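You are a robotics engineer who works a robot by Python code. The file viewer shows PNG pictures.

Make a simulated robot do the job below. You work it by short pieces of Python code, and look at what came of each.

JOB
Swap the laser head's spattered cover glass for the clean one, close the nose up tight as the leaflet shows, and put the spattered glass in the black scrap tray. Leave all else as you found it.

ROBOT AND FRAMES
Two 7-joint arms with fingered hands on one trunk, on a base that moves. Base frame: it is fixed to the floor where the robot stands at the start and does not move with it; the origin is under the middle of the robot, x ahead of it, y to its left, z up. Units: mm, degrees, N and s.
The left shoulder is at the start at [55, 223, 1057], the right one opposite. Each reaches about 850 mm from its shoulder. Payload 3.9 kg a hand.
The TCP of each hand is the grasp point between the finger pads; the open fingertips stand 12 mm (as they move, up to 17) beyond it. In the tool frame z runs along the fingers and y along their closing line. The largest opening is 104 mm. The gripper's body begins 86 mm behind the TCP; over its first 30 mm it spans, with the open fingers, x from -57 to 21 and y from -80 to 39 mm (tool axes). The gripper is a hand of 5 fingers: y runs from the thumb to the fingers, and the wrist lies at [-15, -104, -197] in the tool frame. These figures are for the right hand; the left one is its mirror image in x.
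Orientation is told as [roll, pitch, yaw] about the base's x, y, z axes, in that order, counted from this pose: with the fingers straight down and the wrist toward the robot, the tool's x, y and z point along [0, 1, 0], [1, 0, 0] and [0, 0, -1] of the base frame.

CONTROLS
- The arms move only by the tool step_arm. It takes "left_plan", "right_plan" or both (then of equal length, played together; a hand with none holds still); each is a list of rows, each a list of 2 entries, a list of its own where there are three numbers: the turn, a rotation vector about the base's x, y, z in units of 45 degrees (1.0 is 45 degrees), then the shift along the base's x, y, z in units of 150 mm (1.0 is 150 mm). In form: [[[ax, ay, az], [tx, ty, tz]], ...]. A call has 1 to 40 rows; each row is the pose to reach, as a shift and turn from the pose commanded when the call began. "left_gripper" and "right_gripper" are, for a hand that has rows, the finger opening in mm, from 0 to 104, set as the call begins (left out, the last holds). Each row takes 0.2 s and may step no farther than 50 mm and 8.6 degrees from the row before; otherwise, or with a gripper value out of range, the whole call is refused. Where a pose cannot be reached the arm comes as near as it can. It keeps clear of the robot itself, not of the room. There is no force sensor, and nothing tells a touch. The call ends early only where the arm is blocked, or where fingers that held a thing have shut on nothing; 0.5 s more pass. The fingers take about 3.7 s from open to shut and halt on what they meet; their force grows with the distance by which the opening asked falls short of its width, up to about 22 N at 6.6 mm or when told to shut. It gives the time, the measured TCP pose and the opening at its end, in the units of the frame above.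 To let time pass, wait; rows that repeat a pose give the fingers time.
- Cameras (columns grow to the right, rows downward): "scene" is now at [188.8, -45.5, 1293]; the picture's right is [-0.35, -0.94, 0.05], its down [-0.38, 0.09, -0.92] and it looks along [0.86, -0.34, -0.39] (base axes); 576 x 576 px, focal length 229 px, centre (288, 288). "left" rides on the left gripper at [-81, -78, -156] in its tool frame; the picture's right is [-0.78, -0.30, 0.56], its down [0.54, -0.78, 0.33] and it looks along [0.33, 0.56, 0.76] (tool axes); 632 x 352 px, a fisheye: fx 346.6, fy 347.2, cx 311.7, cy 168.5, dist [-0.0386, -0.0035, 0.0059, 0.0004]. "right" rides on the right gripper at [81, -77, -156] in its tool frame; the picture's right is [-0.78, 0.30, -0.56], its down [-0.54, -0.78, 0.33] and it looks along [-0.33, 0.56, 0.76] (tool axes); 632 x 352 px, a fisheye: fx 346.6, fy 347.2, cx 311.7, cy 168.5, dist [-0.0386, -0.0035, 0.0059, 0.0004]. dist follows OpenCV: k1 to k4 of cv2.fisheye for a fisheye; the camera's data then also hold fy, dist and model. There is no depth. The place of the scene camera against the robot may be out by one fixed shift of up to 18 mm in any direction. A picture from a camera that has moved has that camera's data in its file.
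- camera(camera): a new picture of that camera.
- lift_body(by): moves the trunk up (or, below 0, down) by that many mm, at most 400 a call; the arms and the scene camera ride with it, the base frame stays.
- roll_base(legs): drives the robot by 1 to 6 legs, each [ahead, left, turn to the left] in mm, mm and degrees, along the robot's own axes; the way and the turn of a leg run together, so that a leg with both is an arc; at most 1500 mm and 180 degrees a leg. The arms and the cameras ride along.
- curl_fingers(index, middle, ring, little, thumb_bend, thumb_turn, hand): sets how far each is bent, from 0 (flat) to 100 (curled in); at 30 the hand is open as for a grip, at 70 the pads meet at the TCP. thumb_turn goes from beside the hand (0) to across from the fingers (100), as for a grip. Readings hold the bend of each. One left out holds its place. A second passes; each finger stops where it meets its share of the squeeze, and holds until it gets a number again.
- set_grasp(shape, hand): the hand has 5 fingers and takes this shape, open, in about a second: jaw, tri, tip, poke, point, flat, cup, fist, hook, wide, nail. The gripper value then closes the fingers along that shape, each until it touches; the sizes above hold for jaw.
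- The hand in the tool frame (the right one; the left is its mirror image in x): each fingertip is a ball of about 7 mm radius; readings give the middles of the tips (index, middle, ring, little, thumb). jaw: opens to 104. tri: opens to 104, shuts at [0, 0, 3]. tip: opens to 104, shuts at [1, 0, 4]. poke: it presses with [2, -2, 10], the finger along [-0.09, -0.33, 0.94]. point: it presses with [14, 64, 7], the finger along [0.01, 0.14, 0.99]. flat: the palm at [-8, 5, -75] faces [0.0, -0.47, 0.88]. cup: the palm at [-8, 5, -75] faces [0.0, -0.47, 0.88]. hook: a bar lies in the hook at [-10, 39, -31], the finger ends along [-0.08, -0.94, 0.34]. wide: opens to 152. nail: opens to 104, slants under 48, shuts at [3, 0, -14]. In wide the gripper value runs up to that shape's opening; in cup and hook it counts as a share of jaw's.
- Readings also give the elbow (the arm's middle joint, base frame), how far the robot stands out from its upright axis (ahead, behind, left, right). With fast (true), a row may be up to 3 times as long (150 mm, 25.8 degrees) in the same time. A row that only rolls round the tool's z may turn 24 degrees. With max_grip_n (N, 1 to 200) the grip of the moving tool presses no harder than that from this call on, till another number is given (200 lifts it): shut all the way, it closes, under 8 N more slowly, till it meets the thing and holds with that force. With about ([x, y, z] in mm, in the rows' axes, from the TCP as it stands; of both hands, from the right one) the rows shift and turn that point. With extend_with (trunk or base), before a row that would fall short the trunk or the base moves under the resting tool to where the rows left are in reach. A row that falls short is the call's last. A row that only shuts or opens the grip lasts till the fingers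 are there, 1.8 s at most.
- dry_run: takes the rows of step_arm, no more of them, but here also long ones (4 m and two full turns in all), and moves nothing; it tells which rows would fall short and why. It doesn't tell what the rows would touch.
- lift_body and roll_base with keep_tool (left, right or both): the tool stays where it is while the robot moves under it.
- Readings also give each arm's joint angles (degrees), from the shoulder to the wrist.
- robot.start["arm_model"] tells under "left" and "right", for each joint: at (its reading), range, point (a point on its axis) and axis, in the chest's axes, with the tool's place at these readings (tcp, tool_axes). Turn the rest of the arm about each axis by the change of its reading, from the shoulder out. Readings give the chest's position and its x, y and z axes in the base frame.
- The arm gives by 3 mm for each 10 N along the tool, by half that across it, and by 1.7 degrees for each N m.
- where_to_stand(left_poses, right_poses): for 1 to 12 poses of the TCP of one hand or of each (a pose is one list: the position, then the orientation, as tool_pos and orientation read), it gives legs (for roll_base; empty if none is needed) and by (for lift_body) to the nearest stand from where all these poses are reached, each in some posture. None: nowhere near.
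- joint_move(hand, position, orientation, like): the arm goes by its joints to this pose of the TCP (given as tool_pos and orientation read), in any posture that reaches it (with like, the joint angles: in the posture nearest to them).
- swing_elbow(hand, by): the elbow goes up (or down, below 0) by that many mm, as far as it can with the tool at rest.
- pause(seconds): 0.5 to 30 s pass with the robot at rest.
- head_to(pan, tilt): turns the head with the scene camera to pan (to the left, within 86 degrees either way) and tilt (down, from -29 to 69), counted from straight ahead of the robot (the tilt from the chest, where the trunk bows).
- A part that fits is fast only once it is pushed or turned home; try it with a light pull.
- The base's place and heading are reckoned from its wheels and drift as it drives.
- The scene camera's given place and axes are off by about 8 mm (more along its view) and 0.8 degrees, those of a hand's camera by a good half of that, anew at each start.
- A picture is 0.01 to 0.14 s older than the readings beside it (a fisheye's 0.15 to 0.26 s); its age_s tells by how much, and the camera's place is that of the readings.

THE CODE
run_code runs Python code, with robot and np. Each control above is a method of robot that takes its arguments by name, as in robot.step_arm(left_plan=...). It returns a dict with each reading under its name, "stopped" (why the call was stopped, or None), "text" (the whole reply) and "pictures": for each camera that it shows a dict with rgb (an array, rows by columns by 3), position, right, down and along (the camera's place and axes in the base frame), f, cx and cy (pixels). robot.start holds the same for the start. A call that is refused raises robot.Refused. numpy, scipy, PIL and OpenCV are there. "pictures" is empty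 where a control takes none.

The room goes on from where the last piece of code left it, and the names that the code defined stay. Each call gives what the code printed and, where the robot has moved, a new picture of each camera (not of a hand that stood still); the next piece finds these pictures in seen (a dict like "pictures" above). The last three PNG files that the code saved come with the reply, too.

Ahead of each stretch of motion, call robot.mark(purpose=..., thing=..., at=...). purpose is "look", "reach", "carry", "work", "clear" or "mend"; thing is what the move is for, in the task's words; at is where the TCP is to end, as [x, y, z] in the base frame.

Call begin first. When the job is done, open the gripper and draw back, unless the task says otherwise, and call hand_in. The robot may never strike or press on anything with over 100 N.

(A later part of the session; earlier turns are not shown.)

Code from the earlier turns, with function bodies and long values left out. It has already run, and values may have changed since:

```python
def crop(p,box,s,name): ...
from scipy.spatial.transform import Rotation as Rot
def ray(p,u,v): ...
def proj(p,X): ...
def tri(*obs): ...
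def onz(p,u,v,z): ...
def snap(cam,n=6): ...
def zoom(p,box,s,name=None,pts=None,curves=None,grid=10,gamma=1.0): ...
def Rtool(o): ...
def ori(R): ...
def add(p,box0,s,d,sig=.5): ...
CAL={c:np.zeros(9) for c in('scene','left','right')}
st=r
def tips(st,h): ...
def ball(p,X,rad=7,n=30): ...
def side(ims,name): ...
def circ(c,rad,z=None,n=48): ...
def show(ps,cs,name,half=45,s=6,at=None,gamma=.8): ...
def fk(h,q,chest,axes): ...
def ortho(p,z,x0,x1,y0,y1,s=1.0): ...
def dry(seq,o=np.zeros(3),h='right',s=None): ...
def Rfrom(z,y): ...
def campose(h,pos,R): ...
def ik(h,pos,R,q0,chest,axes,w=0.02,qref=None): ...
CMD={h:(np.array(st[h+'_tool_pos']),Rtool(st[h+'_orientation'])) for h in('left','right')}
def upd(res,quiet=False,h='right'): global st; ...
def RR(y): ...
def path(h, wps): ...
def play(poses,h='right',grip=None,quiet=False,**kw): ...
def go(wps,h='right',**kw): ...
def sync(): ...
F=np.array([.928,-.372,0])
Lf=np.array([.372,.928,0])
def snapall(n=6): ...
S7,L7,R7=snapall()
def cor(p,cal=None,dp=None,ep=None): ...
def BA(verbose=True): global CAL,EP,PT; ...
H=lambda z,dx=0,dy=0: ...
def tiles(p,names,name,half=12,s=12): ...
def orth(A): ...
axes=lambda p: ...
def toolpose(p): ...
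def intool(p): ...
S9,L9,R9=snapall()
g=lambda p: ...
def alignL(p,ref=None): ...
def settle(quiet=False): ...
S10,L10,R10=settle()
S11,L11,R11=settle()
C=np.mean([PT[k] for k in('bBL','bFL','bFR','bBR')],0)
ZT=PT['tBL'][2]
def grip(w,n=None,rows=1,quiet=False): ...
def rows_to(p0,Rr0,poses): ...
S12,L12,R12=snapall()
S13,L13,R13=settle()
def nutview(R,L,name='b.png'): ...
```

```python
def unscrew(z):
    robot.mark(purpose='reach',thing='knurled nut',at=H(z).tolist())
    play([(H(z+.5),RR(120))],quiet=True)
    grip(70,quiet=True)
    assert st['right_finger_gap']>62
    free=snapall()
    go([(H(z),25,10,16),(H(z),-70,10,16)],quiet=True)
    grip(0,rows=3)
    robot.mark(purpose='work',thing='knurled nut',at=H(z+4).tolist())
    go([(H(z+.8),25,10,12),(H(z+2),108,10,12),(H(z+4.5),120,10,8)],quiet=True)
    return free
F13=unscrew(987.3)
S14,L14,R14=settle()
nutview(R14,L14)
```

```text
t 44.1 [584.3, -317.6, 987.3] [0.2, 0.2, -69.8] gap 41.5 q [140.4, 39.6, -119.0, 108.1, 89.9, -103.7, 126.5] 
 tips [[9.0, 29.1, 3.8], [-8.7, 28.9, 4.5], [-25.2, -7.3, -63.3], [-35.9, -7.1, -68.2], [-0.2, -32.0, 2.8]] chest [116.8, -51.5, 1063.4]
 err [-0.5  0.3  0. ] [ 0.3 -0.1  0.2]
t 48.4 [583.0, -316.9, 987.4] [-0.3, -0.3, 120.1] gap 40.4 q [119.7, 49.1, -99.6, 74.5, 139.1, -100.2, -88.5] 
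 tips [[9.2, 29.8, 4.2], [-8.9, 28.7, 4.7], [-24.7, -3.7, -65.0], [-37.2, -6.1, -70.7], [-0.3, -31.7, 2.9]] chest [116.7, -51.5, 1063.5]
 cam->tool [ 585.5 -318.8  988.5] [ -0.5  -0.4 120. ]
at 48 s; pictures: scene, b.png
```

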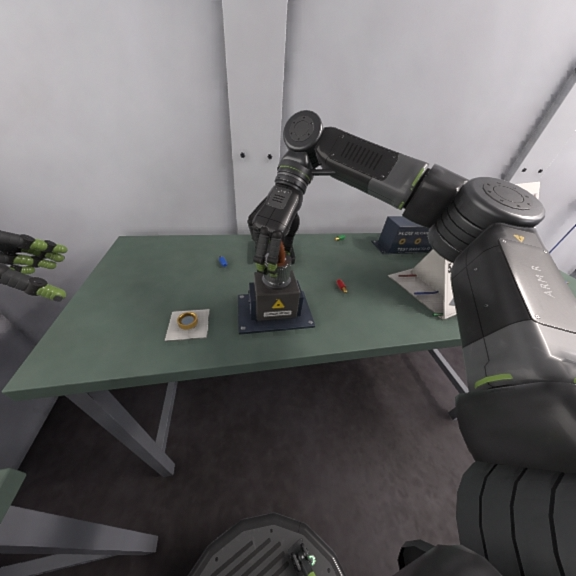

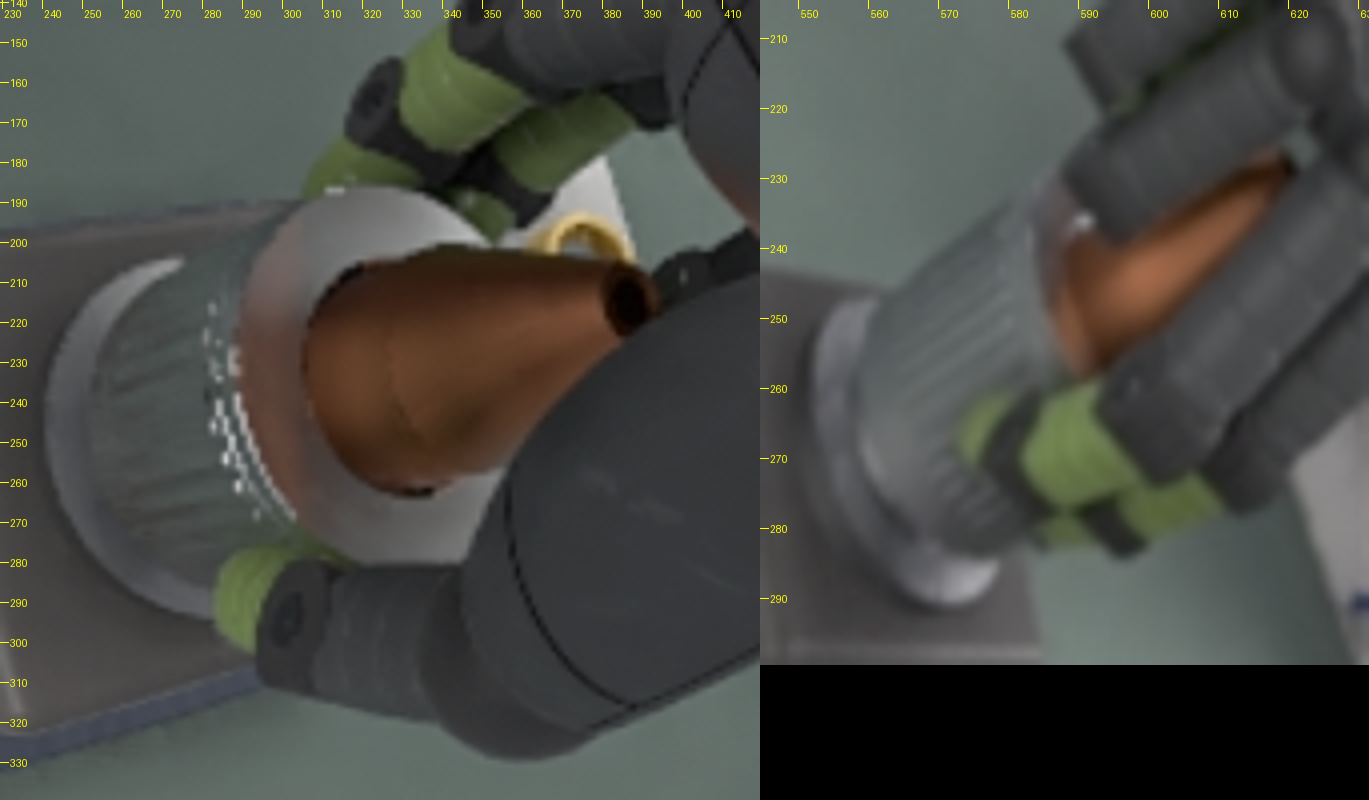

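```python
from scipy import ndimage as ndi
def radial(p,c,rad,zs,a0,a1):
    # mean colour along the near arc of a circle, as a function of its height (tool frame, z down)
    q=intool(p);t=np.radians(np.linspace(a0,a1,40));out=[]
    for z in zs:
        uv=proj(q,np.stack([c[0]+rad*np.cos(t),c[1]+rad*np.sin(t),np.full(40,z)],1))
        out.append([ndi.map_coordinates(p['rgb'][...,k].astype(float),[uv[:,1],uv[:,0]],order=1).mean() for k in range(3)])
    return np.array(out)
zs=np.arange(-20,50,.1)
for nm,p in(('0',R9),('90',R10),('190',R11),('190b',R12),('380',R13),('570',R14)):
    a=radial(p,(0,0),26.5,zs,-62,-25);gr=np.linalg.norm(ndi.gaussian_filter1d(a,6,axis=0,order=1),axis=1)
    pk=[(round(float(zs[i]),1),round(float(gr[i]*10),1)) for i in range(1,len(zs)-1) if gr[i]>gr[i-1] and gr[i]>gr[i+1] and gr[i]>.25]
    print(nm,pk)
side([zoom(p,(235,200,315,280),5,gamma=.7) for p in(R11,R13,R14)],'a.png')
```

```text
0 [(-18.7, 2.8), (-11.0, 71.3), (-8.7, 60.5), (-6.6, 37.5), (-4.8, 15.5), (-1.7, 27.2), (32.6, 6.5), (46.1, 5.5)]
90 [(-13.0, 18.2), (-10.8, 23.2), (-8.4, 18.3), (-6.5, 12.1), (-3.3, 9.2), (39.8, 2.8), (45.9, 13.5)]
190 [(-12.0, 34.2), (-10.0, 27.8), (-8.0, 33.1), (-6.2, 21.1), (-4.8, 6.1), (-3.0, 26.2), (31.2, 4.1), (41.5, 2.7), (45.8, 10.0)]
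190b [(-12.9, 74.4), (-10.8, 63.3), (-8.7, 48.1), (-6.9, 21.1), (-4.0, 33.9), (30.2, 4.7), (44.3, 6.9)]
380 [(-12.5, 54.6), (-10.3, 47.5), (-8.2, 40.9), (-6.4, 31.4), (-4.9, 2.9), (-3.2, 20.4), (42.9, 3.1), (46.7, 14.8)]
570 [(-12.3, 51.9), (-10.2, 43.7), (-8.1, 40.7), (-6.2, 28.9), (-3.3, 18.6), (47.8, 14.9)]
at 48 s; pictures: a.png
```

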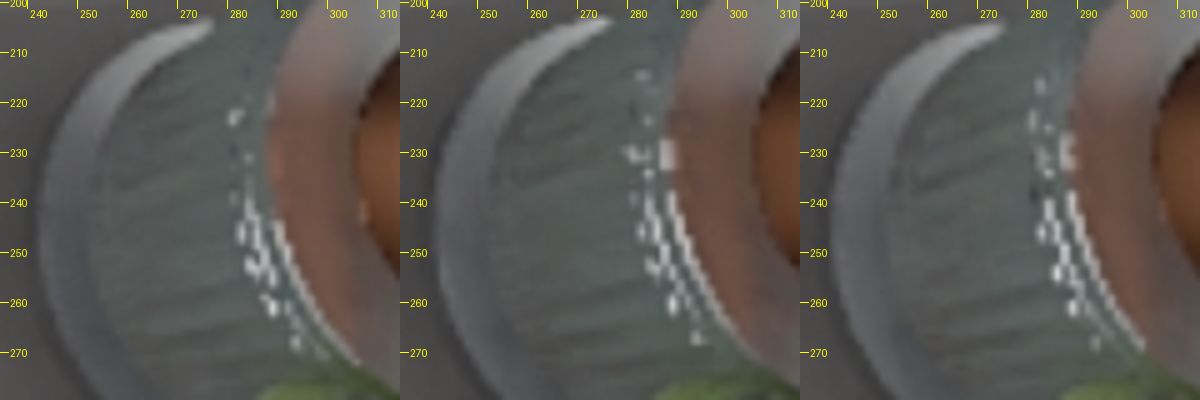

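```python
F14=unscrew(988.2)
S15,L15,R15=settle()
nutview(R15,L15)
```

```text
t 56.0 [584.3, -316.7, 988.8] [0.1, 0.1, -70.0] gap 43.3 q [141.5, 39.0, -120.5, 107.9, 90.7, -102.8, 126.6] 
 tips [[9.3, 29.2, 4.2], [-9.2, 29.2, 3.7], [-25.2, -6.7, -65.0], [-37.3, -6.0, -70.4], [0.9, -32.0, 2.9]] chest [116.6, -50.6, 1063.2]
 err [-0.5  1.2  0.6] [ 0.1 -0.1 -0. ]
t 60.3 [584.5, -319.6, 989.5] [0.1, 0.1, 120.1] gap 42.6 q [119.8, 48.9, -99.7, 74.2, 138.9, -100.6, -88.5] 
 tips [[9.1, 30.4, 4.6], [-8.6, 30.3, 4.4], [-25.8, -4.6, -66.1], [-36.7, -4.6, -71.6], [0.3, -31.3, 2.6]] chest [117.1, -50.7, 1063.0]
 cam->tool [ 585.8 -318.5  990.5] [ -0.1   0.1 120.2]
at 60 s; pictures: scene, b.png
```

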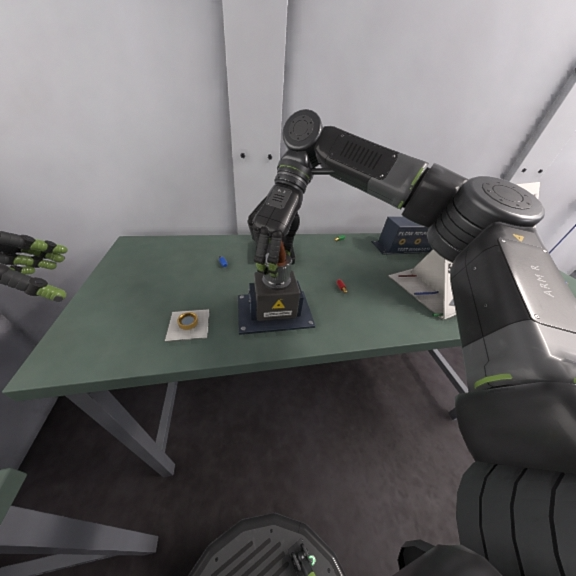

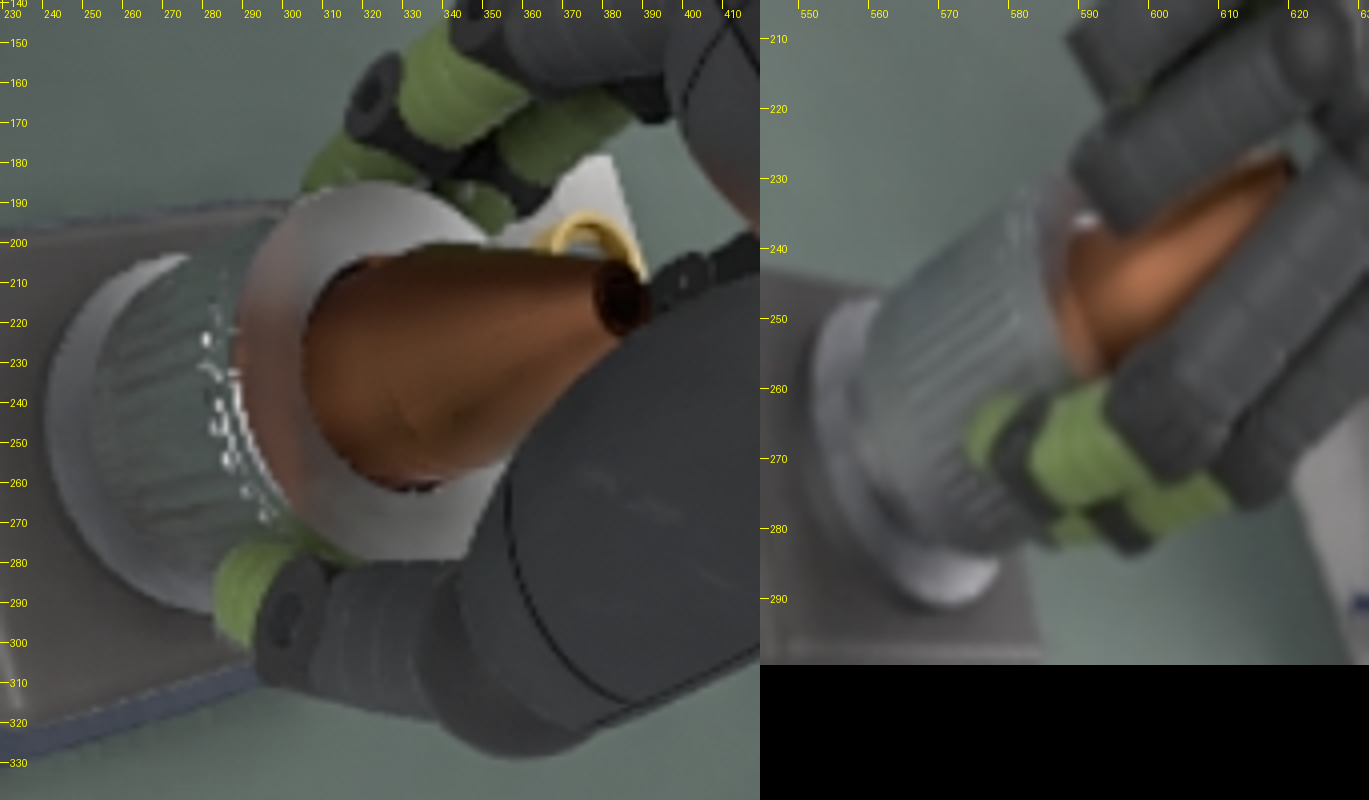

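```python
def nutedges(p):
    zs=np.arange(-20,60,.1)
    a=radial(p,(0,0),26.5,zs,-62,-25);gr=np.linalg.norm(ndi.gaussian_filter1d(a,6,axis=0,order=1),axis=1)
    return [(round(float(zs[i]),1),round(float(gr[i]*10),1)) for i in range(1,len(zs)-1) if gr[i]>gr[i-1] and gr[i]>gr[i+1] and gr[i]>.25]
for p in(R14,F14[2],R15):print(nutedges(p))
```

```text
[(-12.3, 51.9), (-10.2, 43.7), (-8.1, 40.7), (-6.2, 28.9), (-3.3, 18.6), (47.8, 14.9), (54.0, 2.9)]
[(-13.2, 68.2), (-11.1, 60.8), (-8.9, 42.9), (-7.0, 26.3), (-3.8, 23.6), (42.2, 3.1), (46.0, 17.3)]
[(-12.5, 62.2), (-10.3, 49.1), (-8.2, 33.1), (-6.4, 21.6), (-3.6, 18.4), (47.0, 13.5), (53.1, 2.9)]
at 60 s; pictures: none, as the robot has not moved
```

```python
def profL(p,rad,zs,a0,a1,c=None):
    c=C if c is None else c
    a=alignL(p);q=cor(L7);t=np.radians(np.linspace(a0,a1,40));out=[];G=g(a);G=G/G[300:335,480:500].mean()
    for z in zs:
        uv=proj(q,np.stack([c[0]+rad*np.cos(t),c[1]+rad*np.sin(t),np.full(40,z)],1))
        out.append(ndi.map_coordinates(G,[uv[:,1],uv[:,0]],order=3,prefilter=False).mean())
    return np.array(out)
def peaks(a,zs,th,sg=5):
    gr=ndi.gaussian_filter1d(a,sg,order=1)*1000;ag=np.abs(gr)
    return [(round(float(zs[i]),1),round(float(gr[i]),1)) for i in range(1,len(zs)-1) if ag[i]>ag[i-1] and ag[i]>ag[i+1] and ag[i]>th]
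def nutL(p):
    zs=np.arange(940,970,.1);z2=np.arange(988,1010,.1)
    return peaks(profL(p,26.5,zs,15,45),zs,2),peaks(profL(p,26.5,zs,150,175),zs,4),peaks(profL(p,26.5,z2,25,55),z2,2)
for nm,p in(('init',L7),('0',L9),('90',L10),('190',L11),('380',L13),('380f',F13[1]),('570',L14),('570f',F14[1]),('760',L15)):
    print(nm,*nutL(p))
side([zoom(alignL(p),(545,220,600,300),6,gamma=.8) for p in(L11,L13,L14,L15)],'a.png')
```

```text
init [(940.7, -3.1), (945.9, 17.9), (956.6, -7.3), (963.7, 2.4), (968.1, -2.4)] [(940.6, -4.9), (945.6, 36.8), (957.6, -28.9)] [(998.1, 43.2), (1003.8, -3.8), (1009.2, -4.9)]
0 [(945.4, 16.7), (956.3, -5.6), (963.6, 2.3)] [(945.3, 33.4), (957.8, -26.5)] [(989.4, 2.6), (996.0, 3.9), (999.7, -11.5), (1004.1, 3.3), (1008.8, 7.6)]
90 [(945.8, 17.9), (957.1, -8.2), (969.0, 4.5)] [(945.7, 33.7), (958.1, -31.7)] [(989.0, -7.4), (998.6, 30.7), (1008.0, 8.6)]
190 [(940.7, -2.8), (945.8, 21.5), (957.4, -8.1), (965.1, 3.6)] [(946.1, 26.8), (958.3, -21.3)] [(991.2, 3.7), (997.7, 4.5), (1000.7, -10.5), (1008.6, -15.0)]
380 [(940.7, -3.2), (945.8, 23.2), (958.5, -9.0)] [(945.8, 29.1), (959.1, -27.8), (966.6, -4.4)] [(995.1, 2.8), (998.3, 5.2), (1001.8, -11.4), (1008.7, -11.8)]
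380f [(940.7, -2.6), (945.9, 22.4), (958.6, -7.5), (965.5, 2.1)] [(945.6, 32.0), (958.9, -31.0), (967.3, -11.2)] [(994.1, 4.8), (997.0, -2.2), (1005.9, -15.7)]
570 [(940.7, -2.9), (945.9, 24.4), (954.3, 2.6), (959.3, -12.0), (966.7, 2.0)] [(945.4, 31.1), (959.6, -28.3), (967.9, -6.2)] [(993.0, 5.8), (1001.8, -12.1), (1008.9, -7.0)]
570f [(940.7, -2.6), (945.9, 24.0), (959.7, -10.4)] [(945.6, 32.5), (959.8, -32.8), (967.7, -9.1)] [(992.9, 2.8), (996.6, 2.7), (1002.2, -16.4)]
760 [(940.6, -2.2), (945.9, 25.5), (954.8, 2.5), (960.3, -13.7), (968.1, 2.3)] [(945.2, 33.9), (960.1, -31.2), (968.8, -6.9)] [(994.7, 4.9), (998.3, -3.6), (1002.4, -10.9), (1009.2, -2.8)]
at 60 s; pictures: a.png
```

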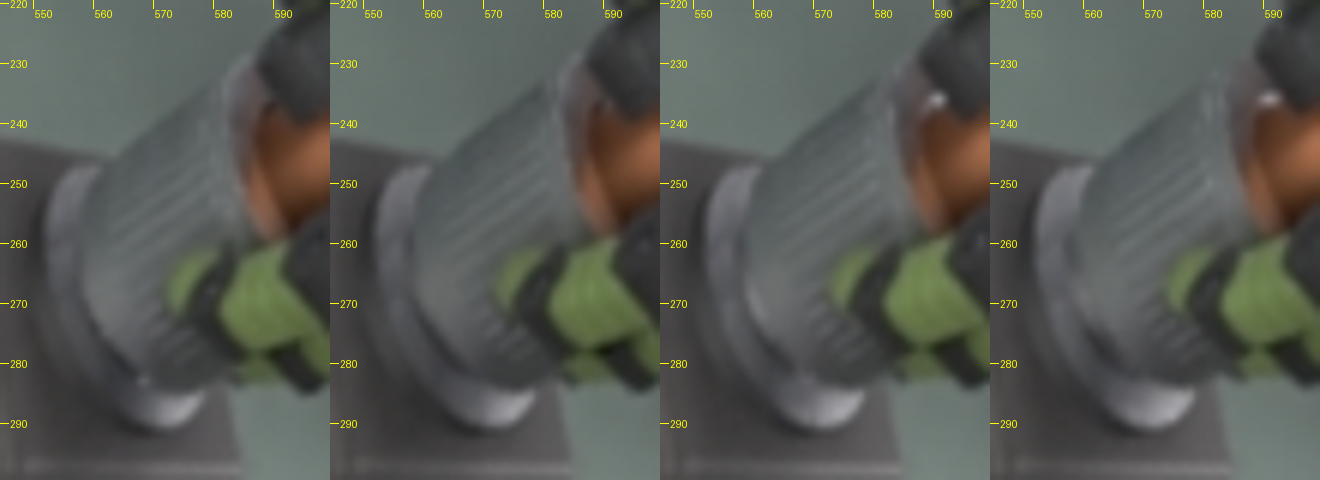

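```python
F15=unscrew(989.3)
S16,L16,R16=settle()
nutview(R16,L16)
print(*nutL(F15[1]));print(*nutL(L16))
```

```text
t 67.4 [583.4, -319.3, 989.2] [0.2, -0.1, -69.7] gap 41.5 q [142.8, 38.6, -121.8, 108.1, 91.2, -101.9, 126.4] 
 tips [[9.0, 28.1, 4.1], [-8.4, 28.8, 3.2], [-24.5, -7.2, -62.7], [-35.6, -8.4, -69.8], [0.4, -32.1, 2.2]] chest [117.3, -51.1, 1062.3]
 err [-1.4 -1.4 -0.1] [-0.  -0.2  0.3]
t 71.7 [584.8, -317.1, 990.3] [-0.4, -0.1, 120.1] gap 40.7 q [121.1, 48.9, -101.4, 74.6, 139.9, -99.9, -88.9] 
 tips [[8.2, 29.1, 4.2], [-9.4, 29.6, 4.4], [-24.7, -5.2, -65.4], [-37.1, -6.4, -71.1], [-0.9, -31.2, 2.6]] chest [117.4, -51.1, 1062.7]
 cam->tool [ 585.9 -318.   990.3] [ -0.3  -0.2 120. ]
[(940.7, -2.6), (945.9, 24.1), (954.9, 3.0), (960.3, -14.1), (967.9, 3.8)] [(945.3, 34.0), (960.3, -31.8), (968.9, -11.1)] [(995.6, 4.3), (998.4, -4.7), (1002.9, -7.7), (1008.1, -13.7)]
[(940.6, -2.3), (945.8, 25.1), (955.4, 4.7), (961.3, -16.4)] [(945.3, 34.3), (960.4, -31.3), (969.0, -6.2)] [(994.2, 3.1), (998.2, 3.0), (1000.8, 4.1), (1003.6, -17.1), (1009.2, -2.4)]
at 72 s; pictures: scene, b.png
```

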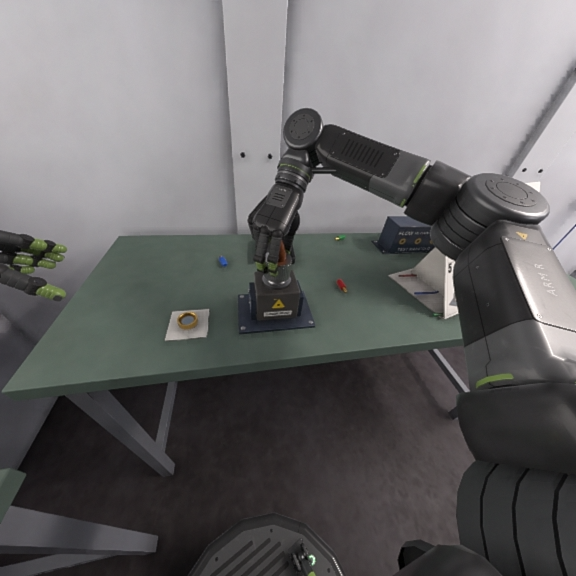

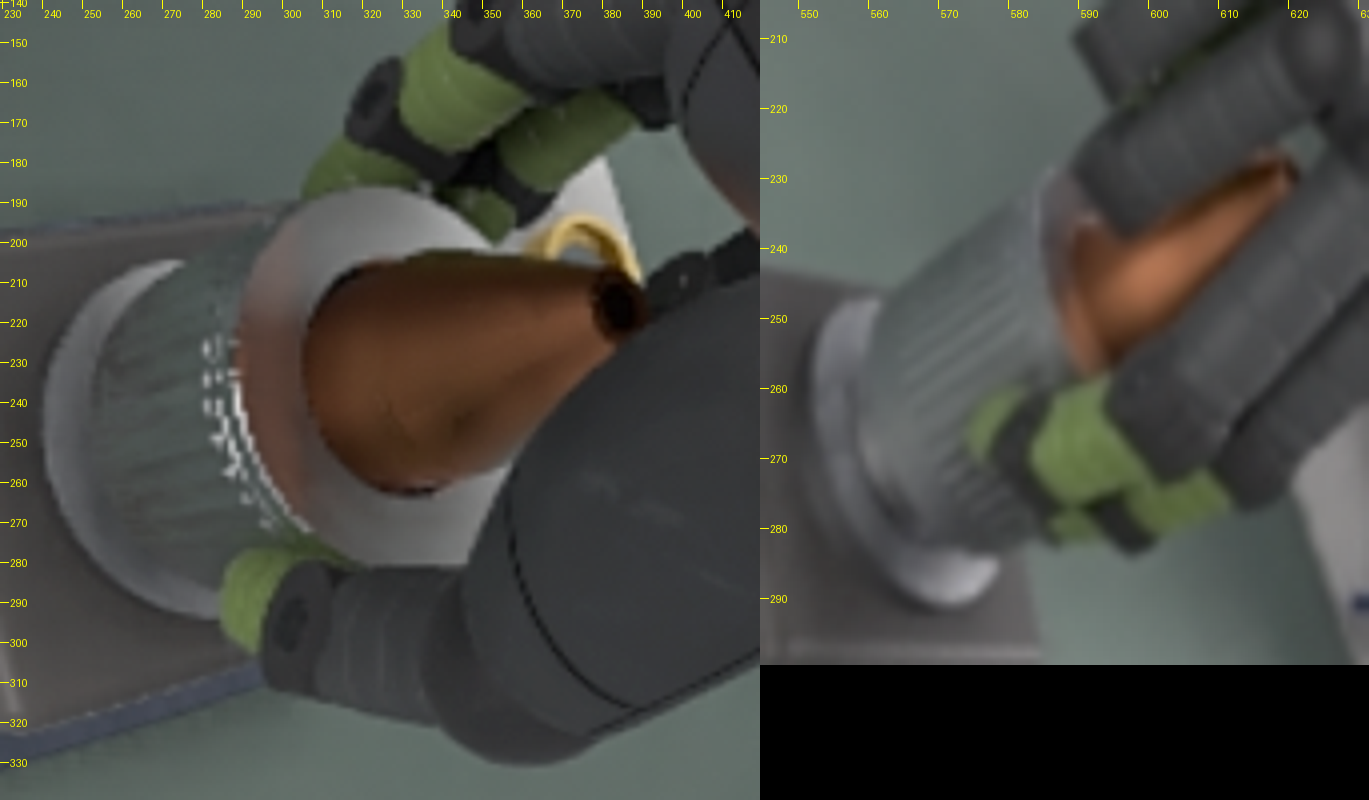

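```python
F16=unscrew(990.3)
S17,L17,R17=settle()
nutview(R17,L17)
print(*nutL(F16[1]));print(*nutL(L17))
```

```text
t 78.8 [585.2, -316.4, 990.5] [0.1, 0.2, -69.9] gap 43.7 q [144.5, 37.6, -124.2, 107.7, 92.8, -100.0, 126.1] 
 tips [[9.4, 29.8, 3.2], [-9.4, 30.1, 3.7], [-24.8, -7.2, -62.7], [-36.2, -7.3, -68.2], [0.3, -31.9, 3.3]] chest [118.1, -49.8, 1062.3]
 err [0.4 1.5 0.2] [ 0.2 -0.   0.1]
t 83.2 [585.0, -318.7, 993.2] [0.1, -0.1, 120.0] gap 41.5 q [120.8, 48.4, -101.1, 73.6, 139.8, -100.7, -88.6] 
 tips [[10.3, 30.4, 4.7], [-9.4, 30.1, 3.7], [-25.0, -5.1, -66.1], [-37.4, -5.2, -71.2], [0.3, -30.4, 3.6]] chest [116.0, -51.4, 1064.2]
 cam->tool [ 585.7 -319.7  994.7] [  0.2  -0.1 120. ]
[(940.6, -2.5), (945.9, 25.0), (955.4, 3.8), (961.3, -17.0), (968.6, 3.9)] [(945.4, 35.5), (960.7, -33.6), (968.9, -8.0)] [(994.3, 2.6), (998.2, 2.3), (1000.9, 4.5), (1003.7, -18.6), (1008.9, -8.2)]
[(940.6, -2.7), (945.9, 27.6), (958.0, 6.9), (963.7, -21.6)] [(945.2, 44.3), (964.4, -22.5)] [(995.8, 3.6), (1001.7, -2.9), (1004.4, 2.6), (1007.0, -11.5)]
at 83 s; pictures: scene, right, b.png
```

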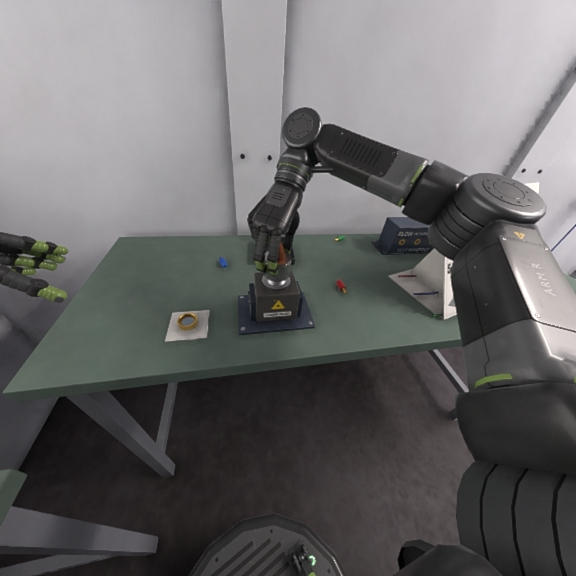

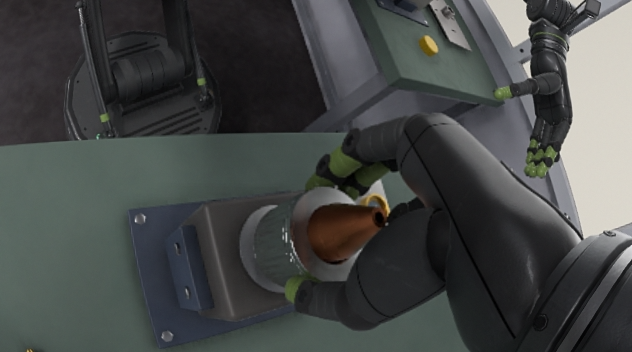

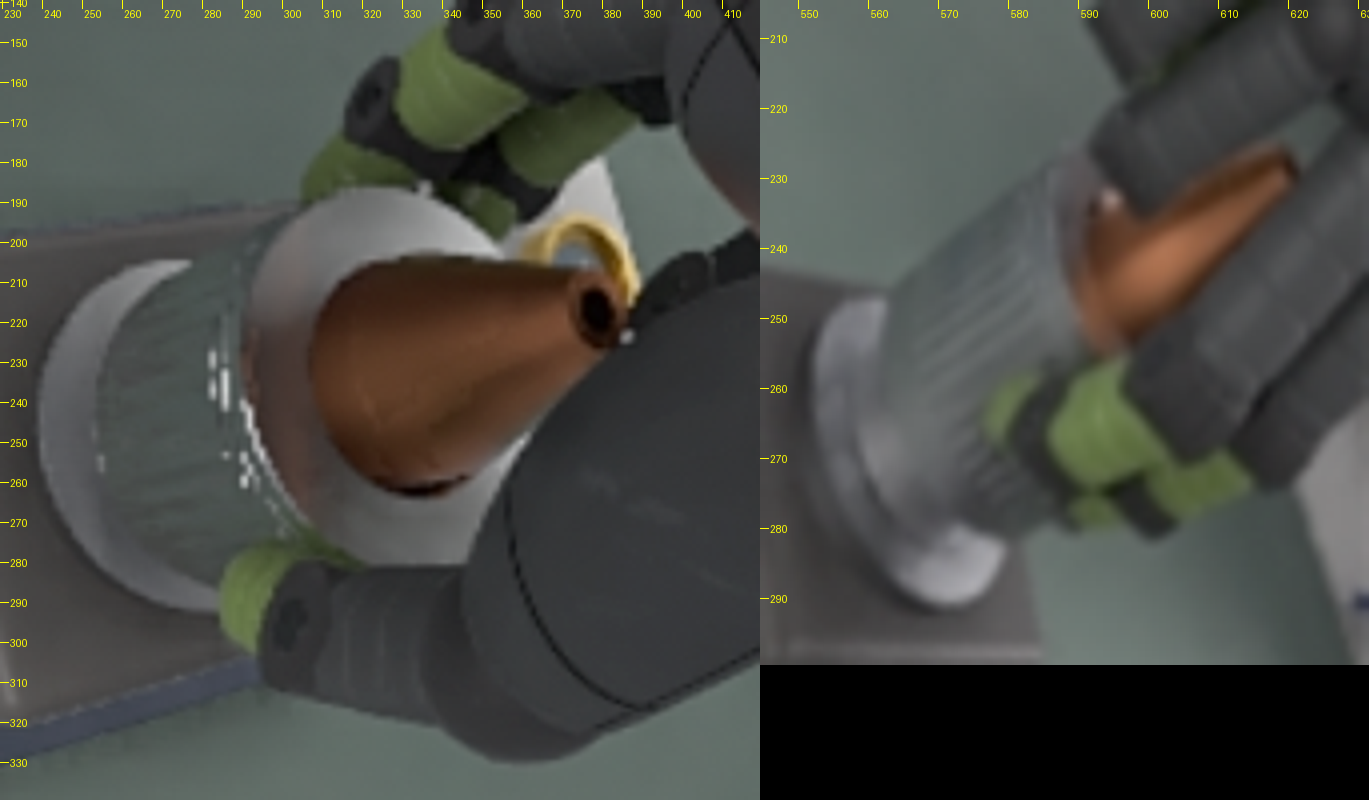

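```python
robot.mark(purpose='carry',thing='knurled nut',at=H(1035).tolist())
go([(H(1010,-.3,.6),120,4),(H(1035,-.3,.6),120,6)],quiet=True)
S18,L18,R18=settle()
side([zoom(R18,(190,140,400,340),4,gamma=.8),zoom(alignL(L18),(545,180,632,300),7,gamma=.8)],'a.png')
zoom(S18,(240,200,320,300),8,'b.png')
```

```text
t 85.7 [583.3, -317.2, 1033.2] [0.3, -0.1, 120.0] gap 41.9 q [124.9, 46.4, -101.0, 70.2, 142.1, -104.6, -86.8] 
 tips [[9.4, 29.8, 3.8], [-9.4, 30.1, 3.7], [-25.0, -5.1, -66.1], [-37.4, -5.2, -71.2], [0.8, -31.2, 3.1]] chest [117.4, -51.9, 1063.4]
 cam->tool [ 583.9 -318.2 1033.9] [  0.3  -0.2 119.9]
at 86 s; pictures: scene, right, a.png, b.png
```

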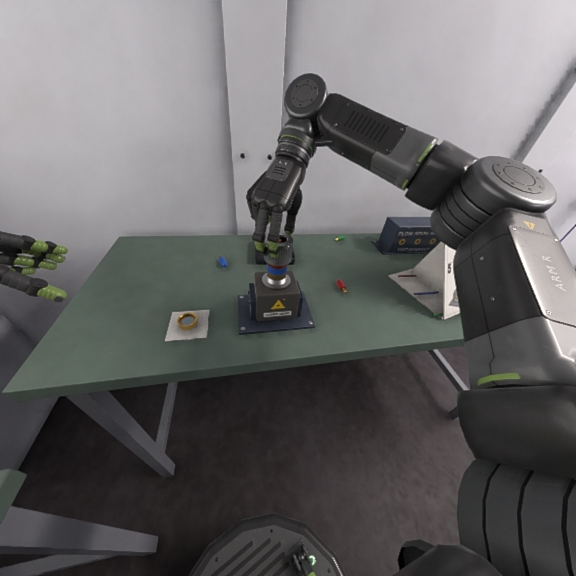

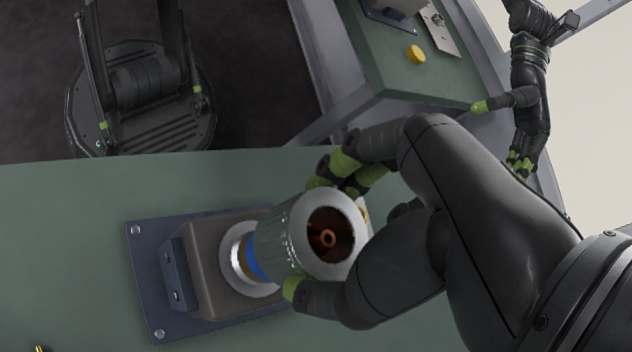

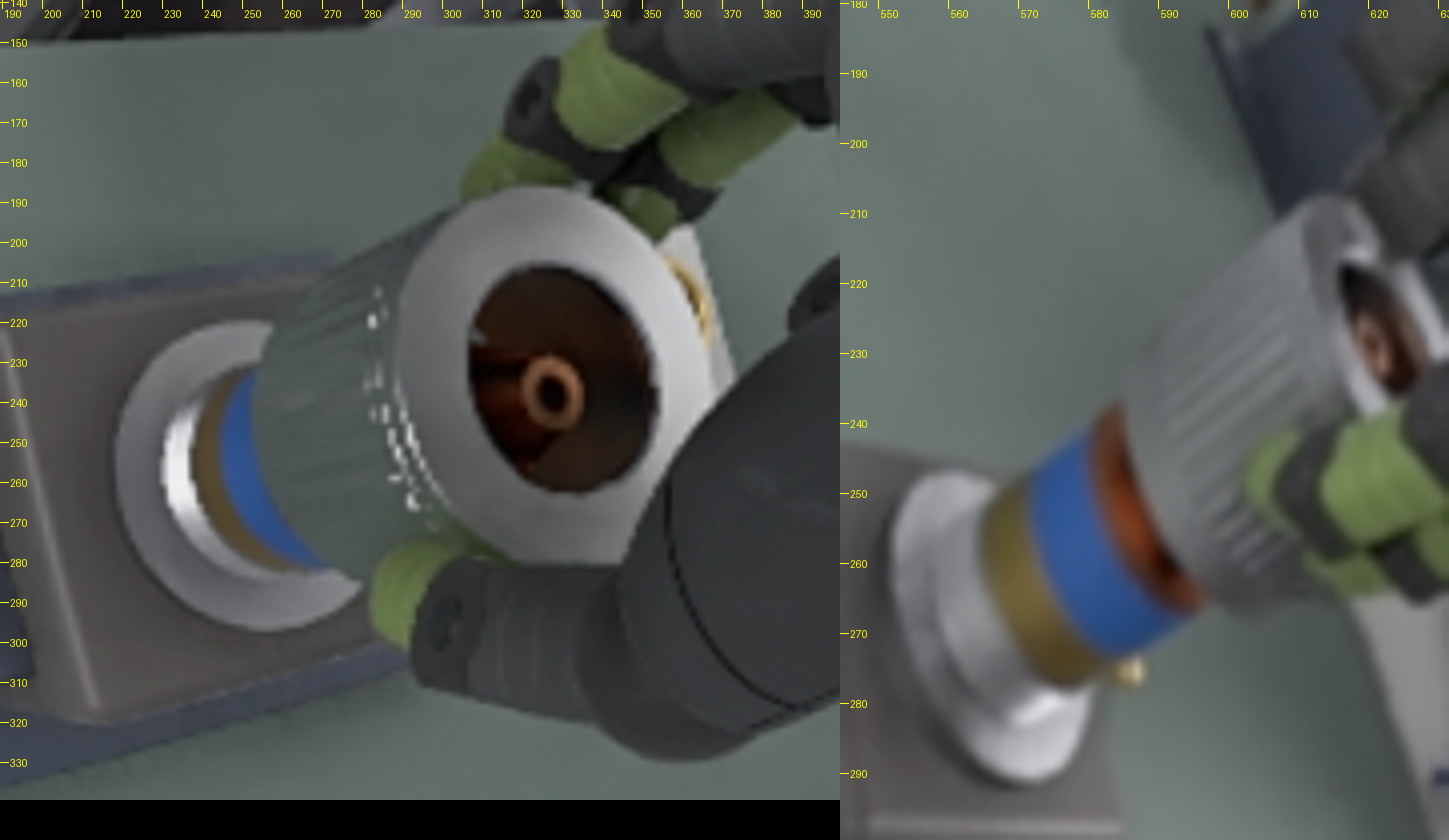

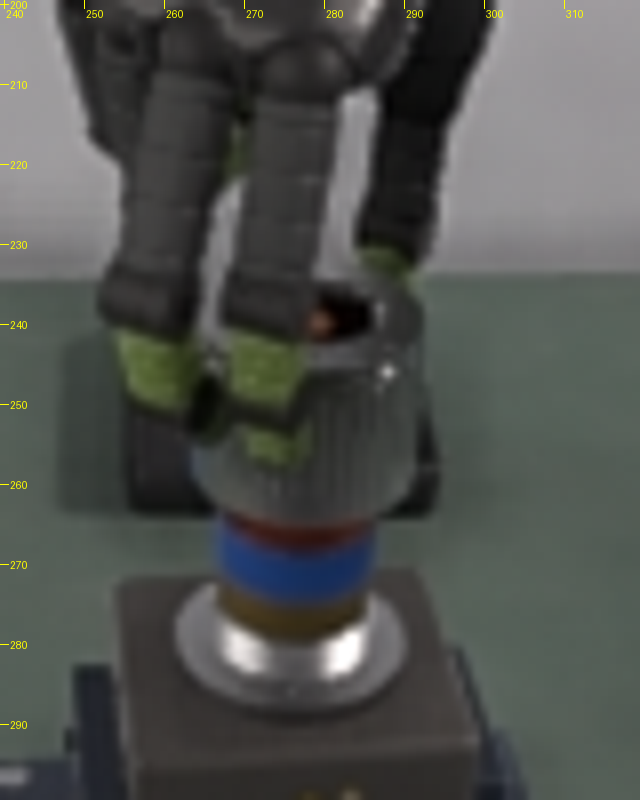

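```python
TB=lambda f,l,z:np.array([C[0],C[1],z])+f*F+l*Lf
NUT=lambda z:TB(-45,-137,z);NOZ=lambda z:TB(-45,-207,z);SPA=lambda z:TB(-45,-275,z)
print(NUT(0),NOZ(0),SPA(0))
robot.mark(purpose='carry',thing='knurled nut',at=NUT(883).tolist())
go([(H(1060),110,10,6),(H(1092),88,14,8),(TB(-33,-100,1085),35,25,8),(NUT(1030),5,25,8),(NUT(920),-20,30,8),(NUT(892),-20,10)],quiet=True)
S19,L19,R19=settle();print(st['right_elbow'])
q=cor(R19);tp,Rt=toolpose(R19)
zoom(q,(200,140,420,340),5,'a.png',gamma=.8,curves=[proj(q,circ(tp,26.5,tp[2]+11)),proj(q,circ(tp,26.5,tp[2]-29.5)),proj(q,circ(tp,15.5,tp[2]+11))])
side([zoom(S19,(250,220,400,370),5),zoom(alignL(L19),(545,205,632,300),7,gamma=.8)],'b.png')
```

```text
[ 492.1 -428.3    0. ] [ 466.  -493.2    0. ] [ 440.7 -556.3    0. ]
t 92.0 [491.7, -429.2, 891.7] [0.2, 0.1, -19.9] gap 41.8 q [129.8, 92.6, -111.8, 136.5, 62.3, -80.7, 65.1] 
 tips [[9.4, 29.8, 3.8], [-7.3, 29.4, 4.6], [-24.8, -3.9, -66.3], [-37.4, -5.2, -71.2], [0.8, -31.2, 3.1]] chest [116.0, -52.5, 1062.9]
 cam->tool [ 492.5 -428.4  893.4] [  0.1   0.1 -20. ]
[159.1, -602.9, 1050.9]
at 92 s; pictures: scene, right, a.png, b.png
```

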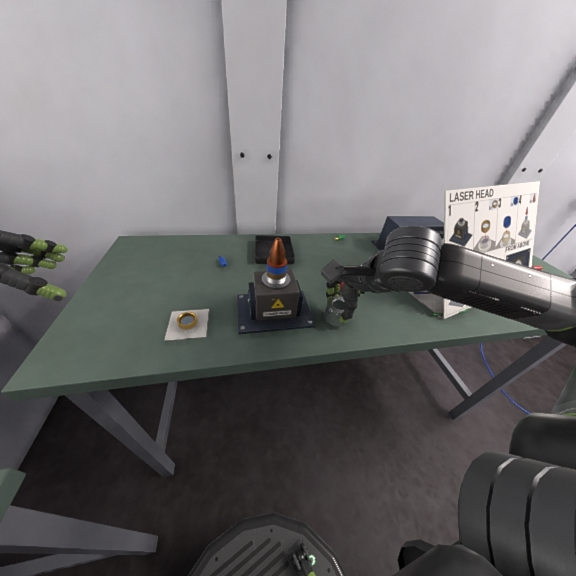

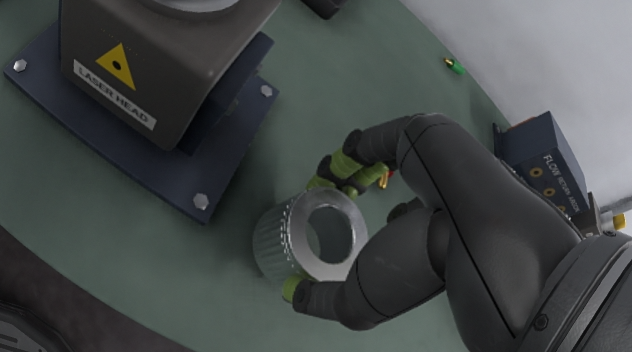

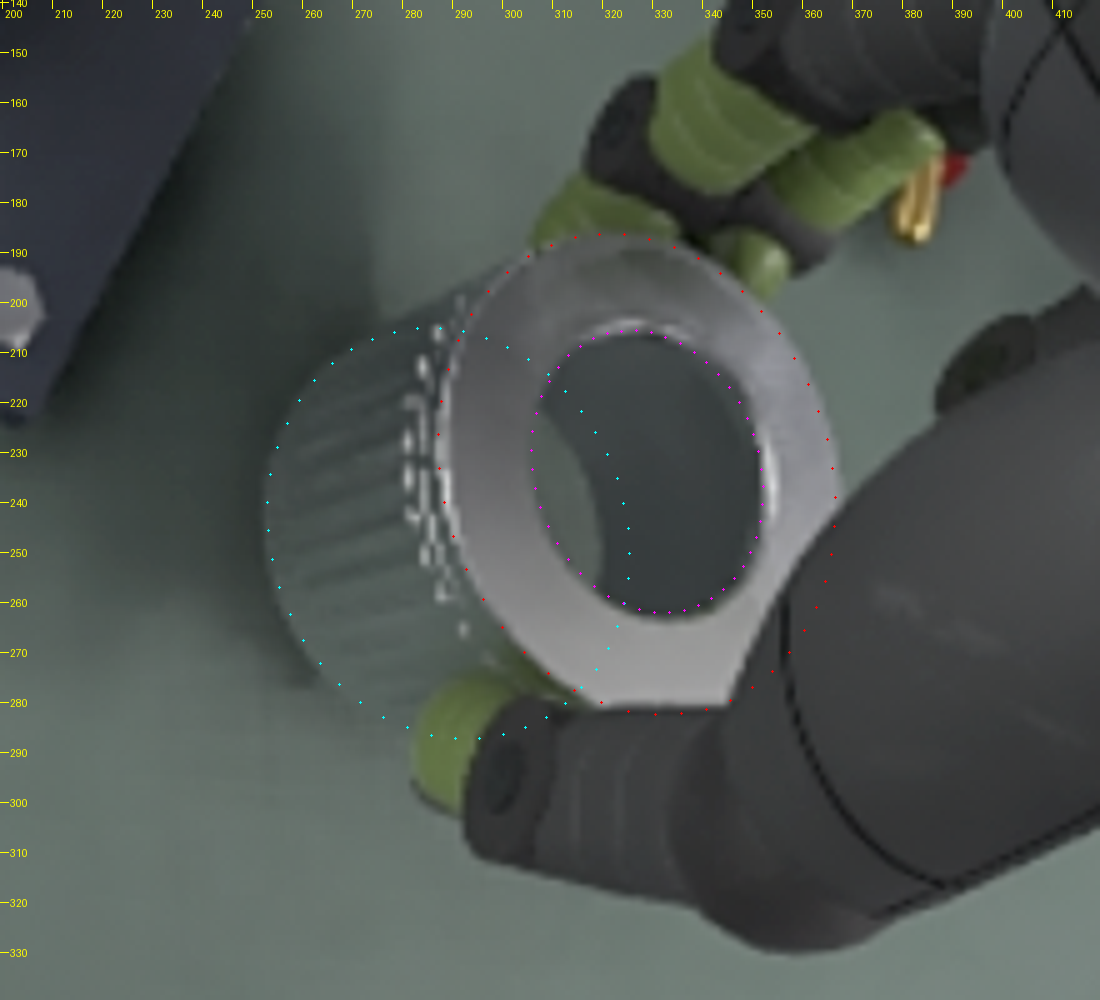

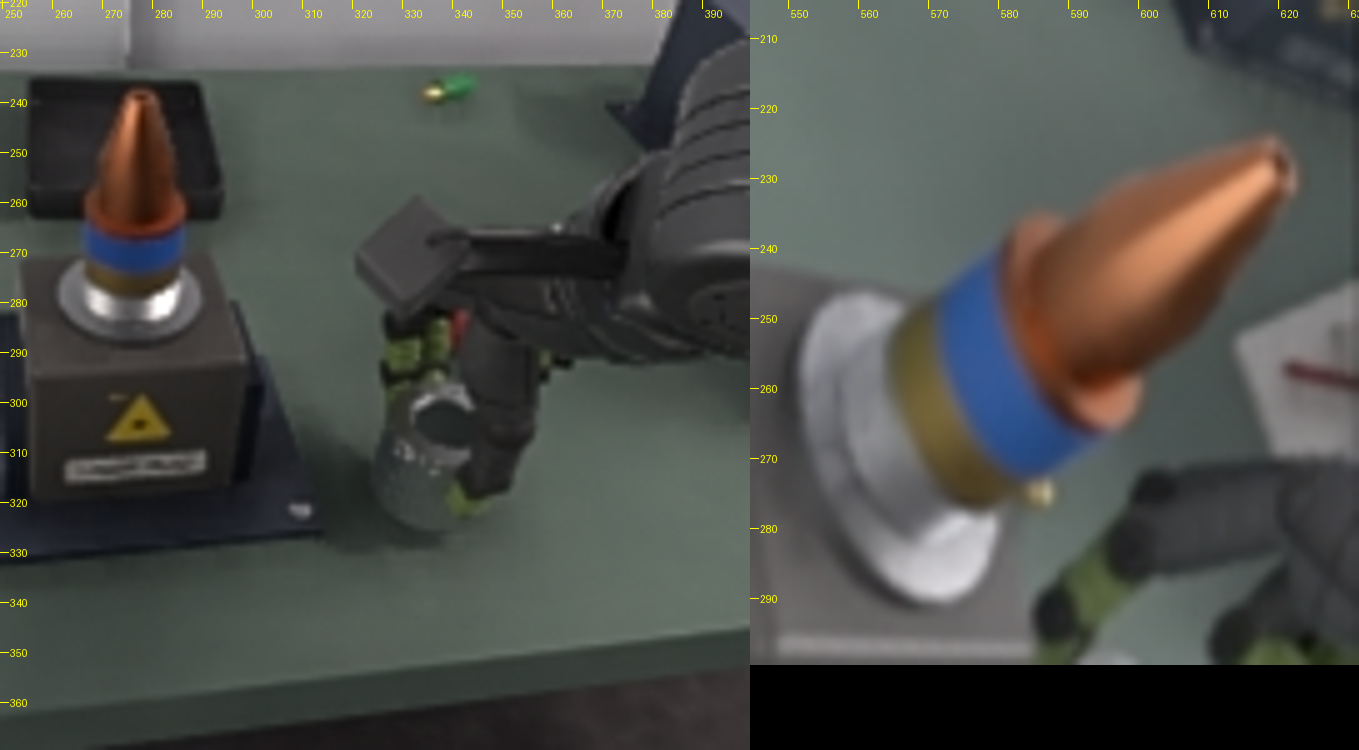

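```python
go([(NUT(881.5),-20,3.5)])
Sx,Lx,Rx=settle()
robot.mark(purpose='clear',thing='knurled nut',at=NUT(882).tolist())
grip(70)
S20,L20,R20=snapall();print(toolpose(R20)[0])
cs=[circ(C,30,951),circ(C,20.5,953),circ(C,20.5,962),circ(C,18,962),circ(C,19,974),circ(C,19,989),circ(C,19,994),circ(C,14.5,994),circ(C,14.5,1010),circ(C,4.5,1042)]
i1=zoom(alignL(L19),(545,215,632,300),9,gamma=.8,curves=[proj(cor(L7),c) for c in cs])
i2=zoom(S19,(250,230,305,295),11,gamma=.8,curves=[proj(cor(S19),c) for c in cs])
side([i1,i2],'a.png')
zoom(S19,(440,175,550,265),10,'b.png',gamma=1.4)
zoom(R20,(200,140,420,340),4,'c.png',gamma=.8)
```

```text
t 93.0 [491.1, -428.4, 881.9] [0.3, 0.2, -20.0] gap 41.7 q [128.3, 92.9, -112.7, 137.0, 60.4, -79.4, 66.1] 
 tips [[9.8, 30.0, 4.3], [-8.9, 30.3, 3.8], [-24.7, -4.7, -65.5], [-37.4, -5.2, -71.2], [0.8, -31.2, 3.1]] chest [116.0, -52.6, 1062.9]
 err [-1.  -0.1  0.4] [ 0.4  0.1 -0. ]
t 93.5 [491.2, -428.2, 882.0] [0.3, 0.2, -20.1] gap 41.7 q [128.3, 92.9, -112.7, 137.0, 60.4, -79.4, 66.1] 
 tips [[9.8, 30.0, 4.3], [-8.9, 30.3, 3.8], [-25.1, -4.5, -65.9], [-37.4, -5.2, -71.2], [0.8, -31.2, 3.1]] chest [116.0, -52.5, 1062.9]
 cam->tool [ 490.1 -429.4  881.7] [  0.    0.2 -20.1]
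t 95.0 [491.4, -428.7, 882.3] [0.3, 0.2, -20.1] gap 72.5 q [128.4, 92.9, -112.7, 137.0, 60.4, -79.4, 66.1] 
 tips [[8.3, 42.1, 4.5], [-8.8, 41.7, 4.4], [-25.0, -6.5, -58.5], [-36.8, -7.7, -63.4], [1.2, -42.6, 2.9]] chest [115.9, -52.4, 1062.9]
 err [-0.7 -0.4  0.8] [ 0.4  0.1 -0.1]
[ 490.1 -429.3  882.2]
at 95 s; pictures: scene, right, a.png, b.png, c.png
```

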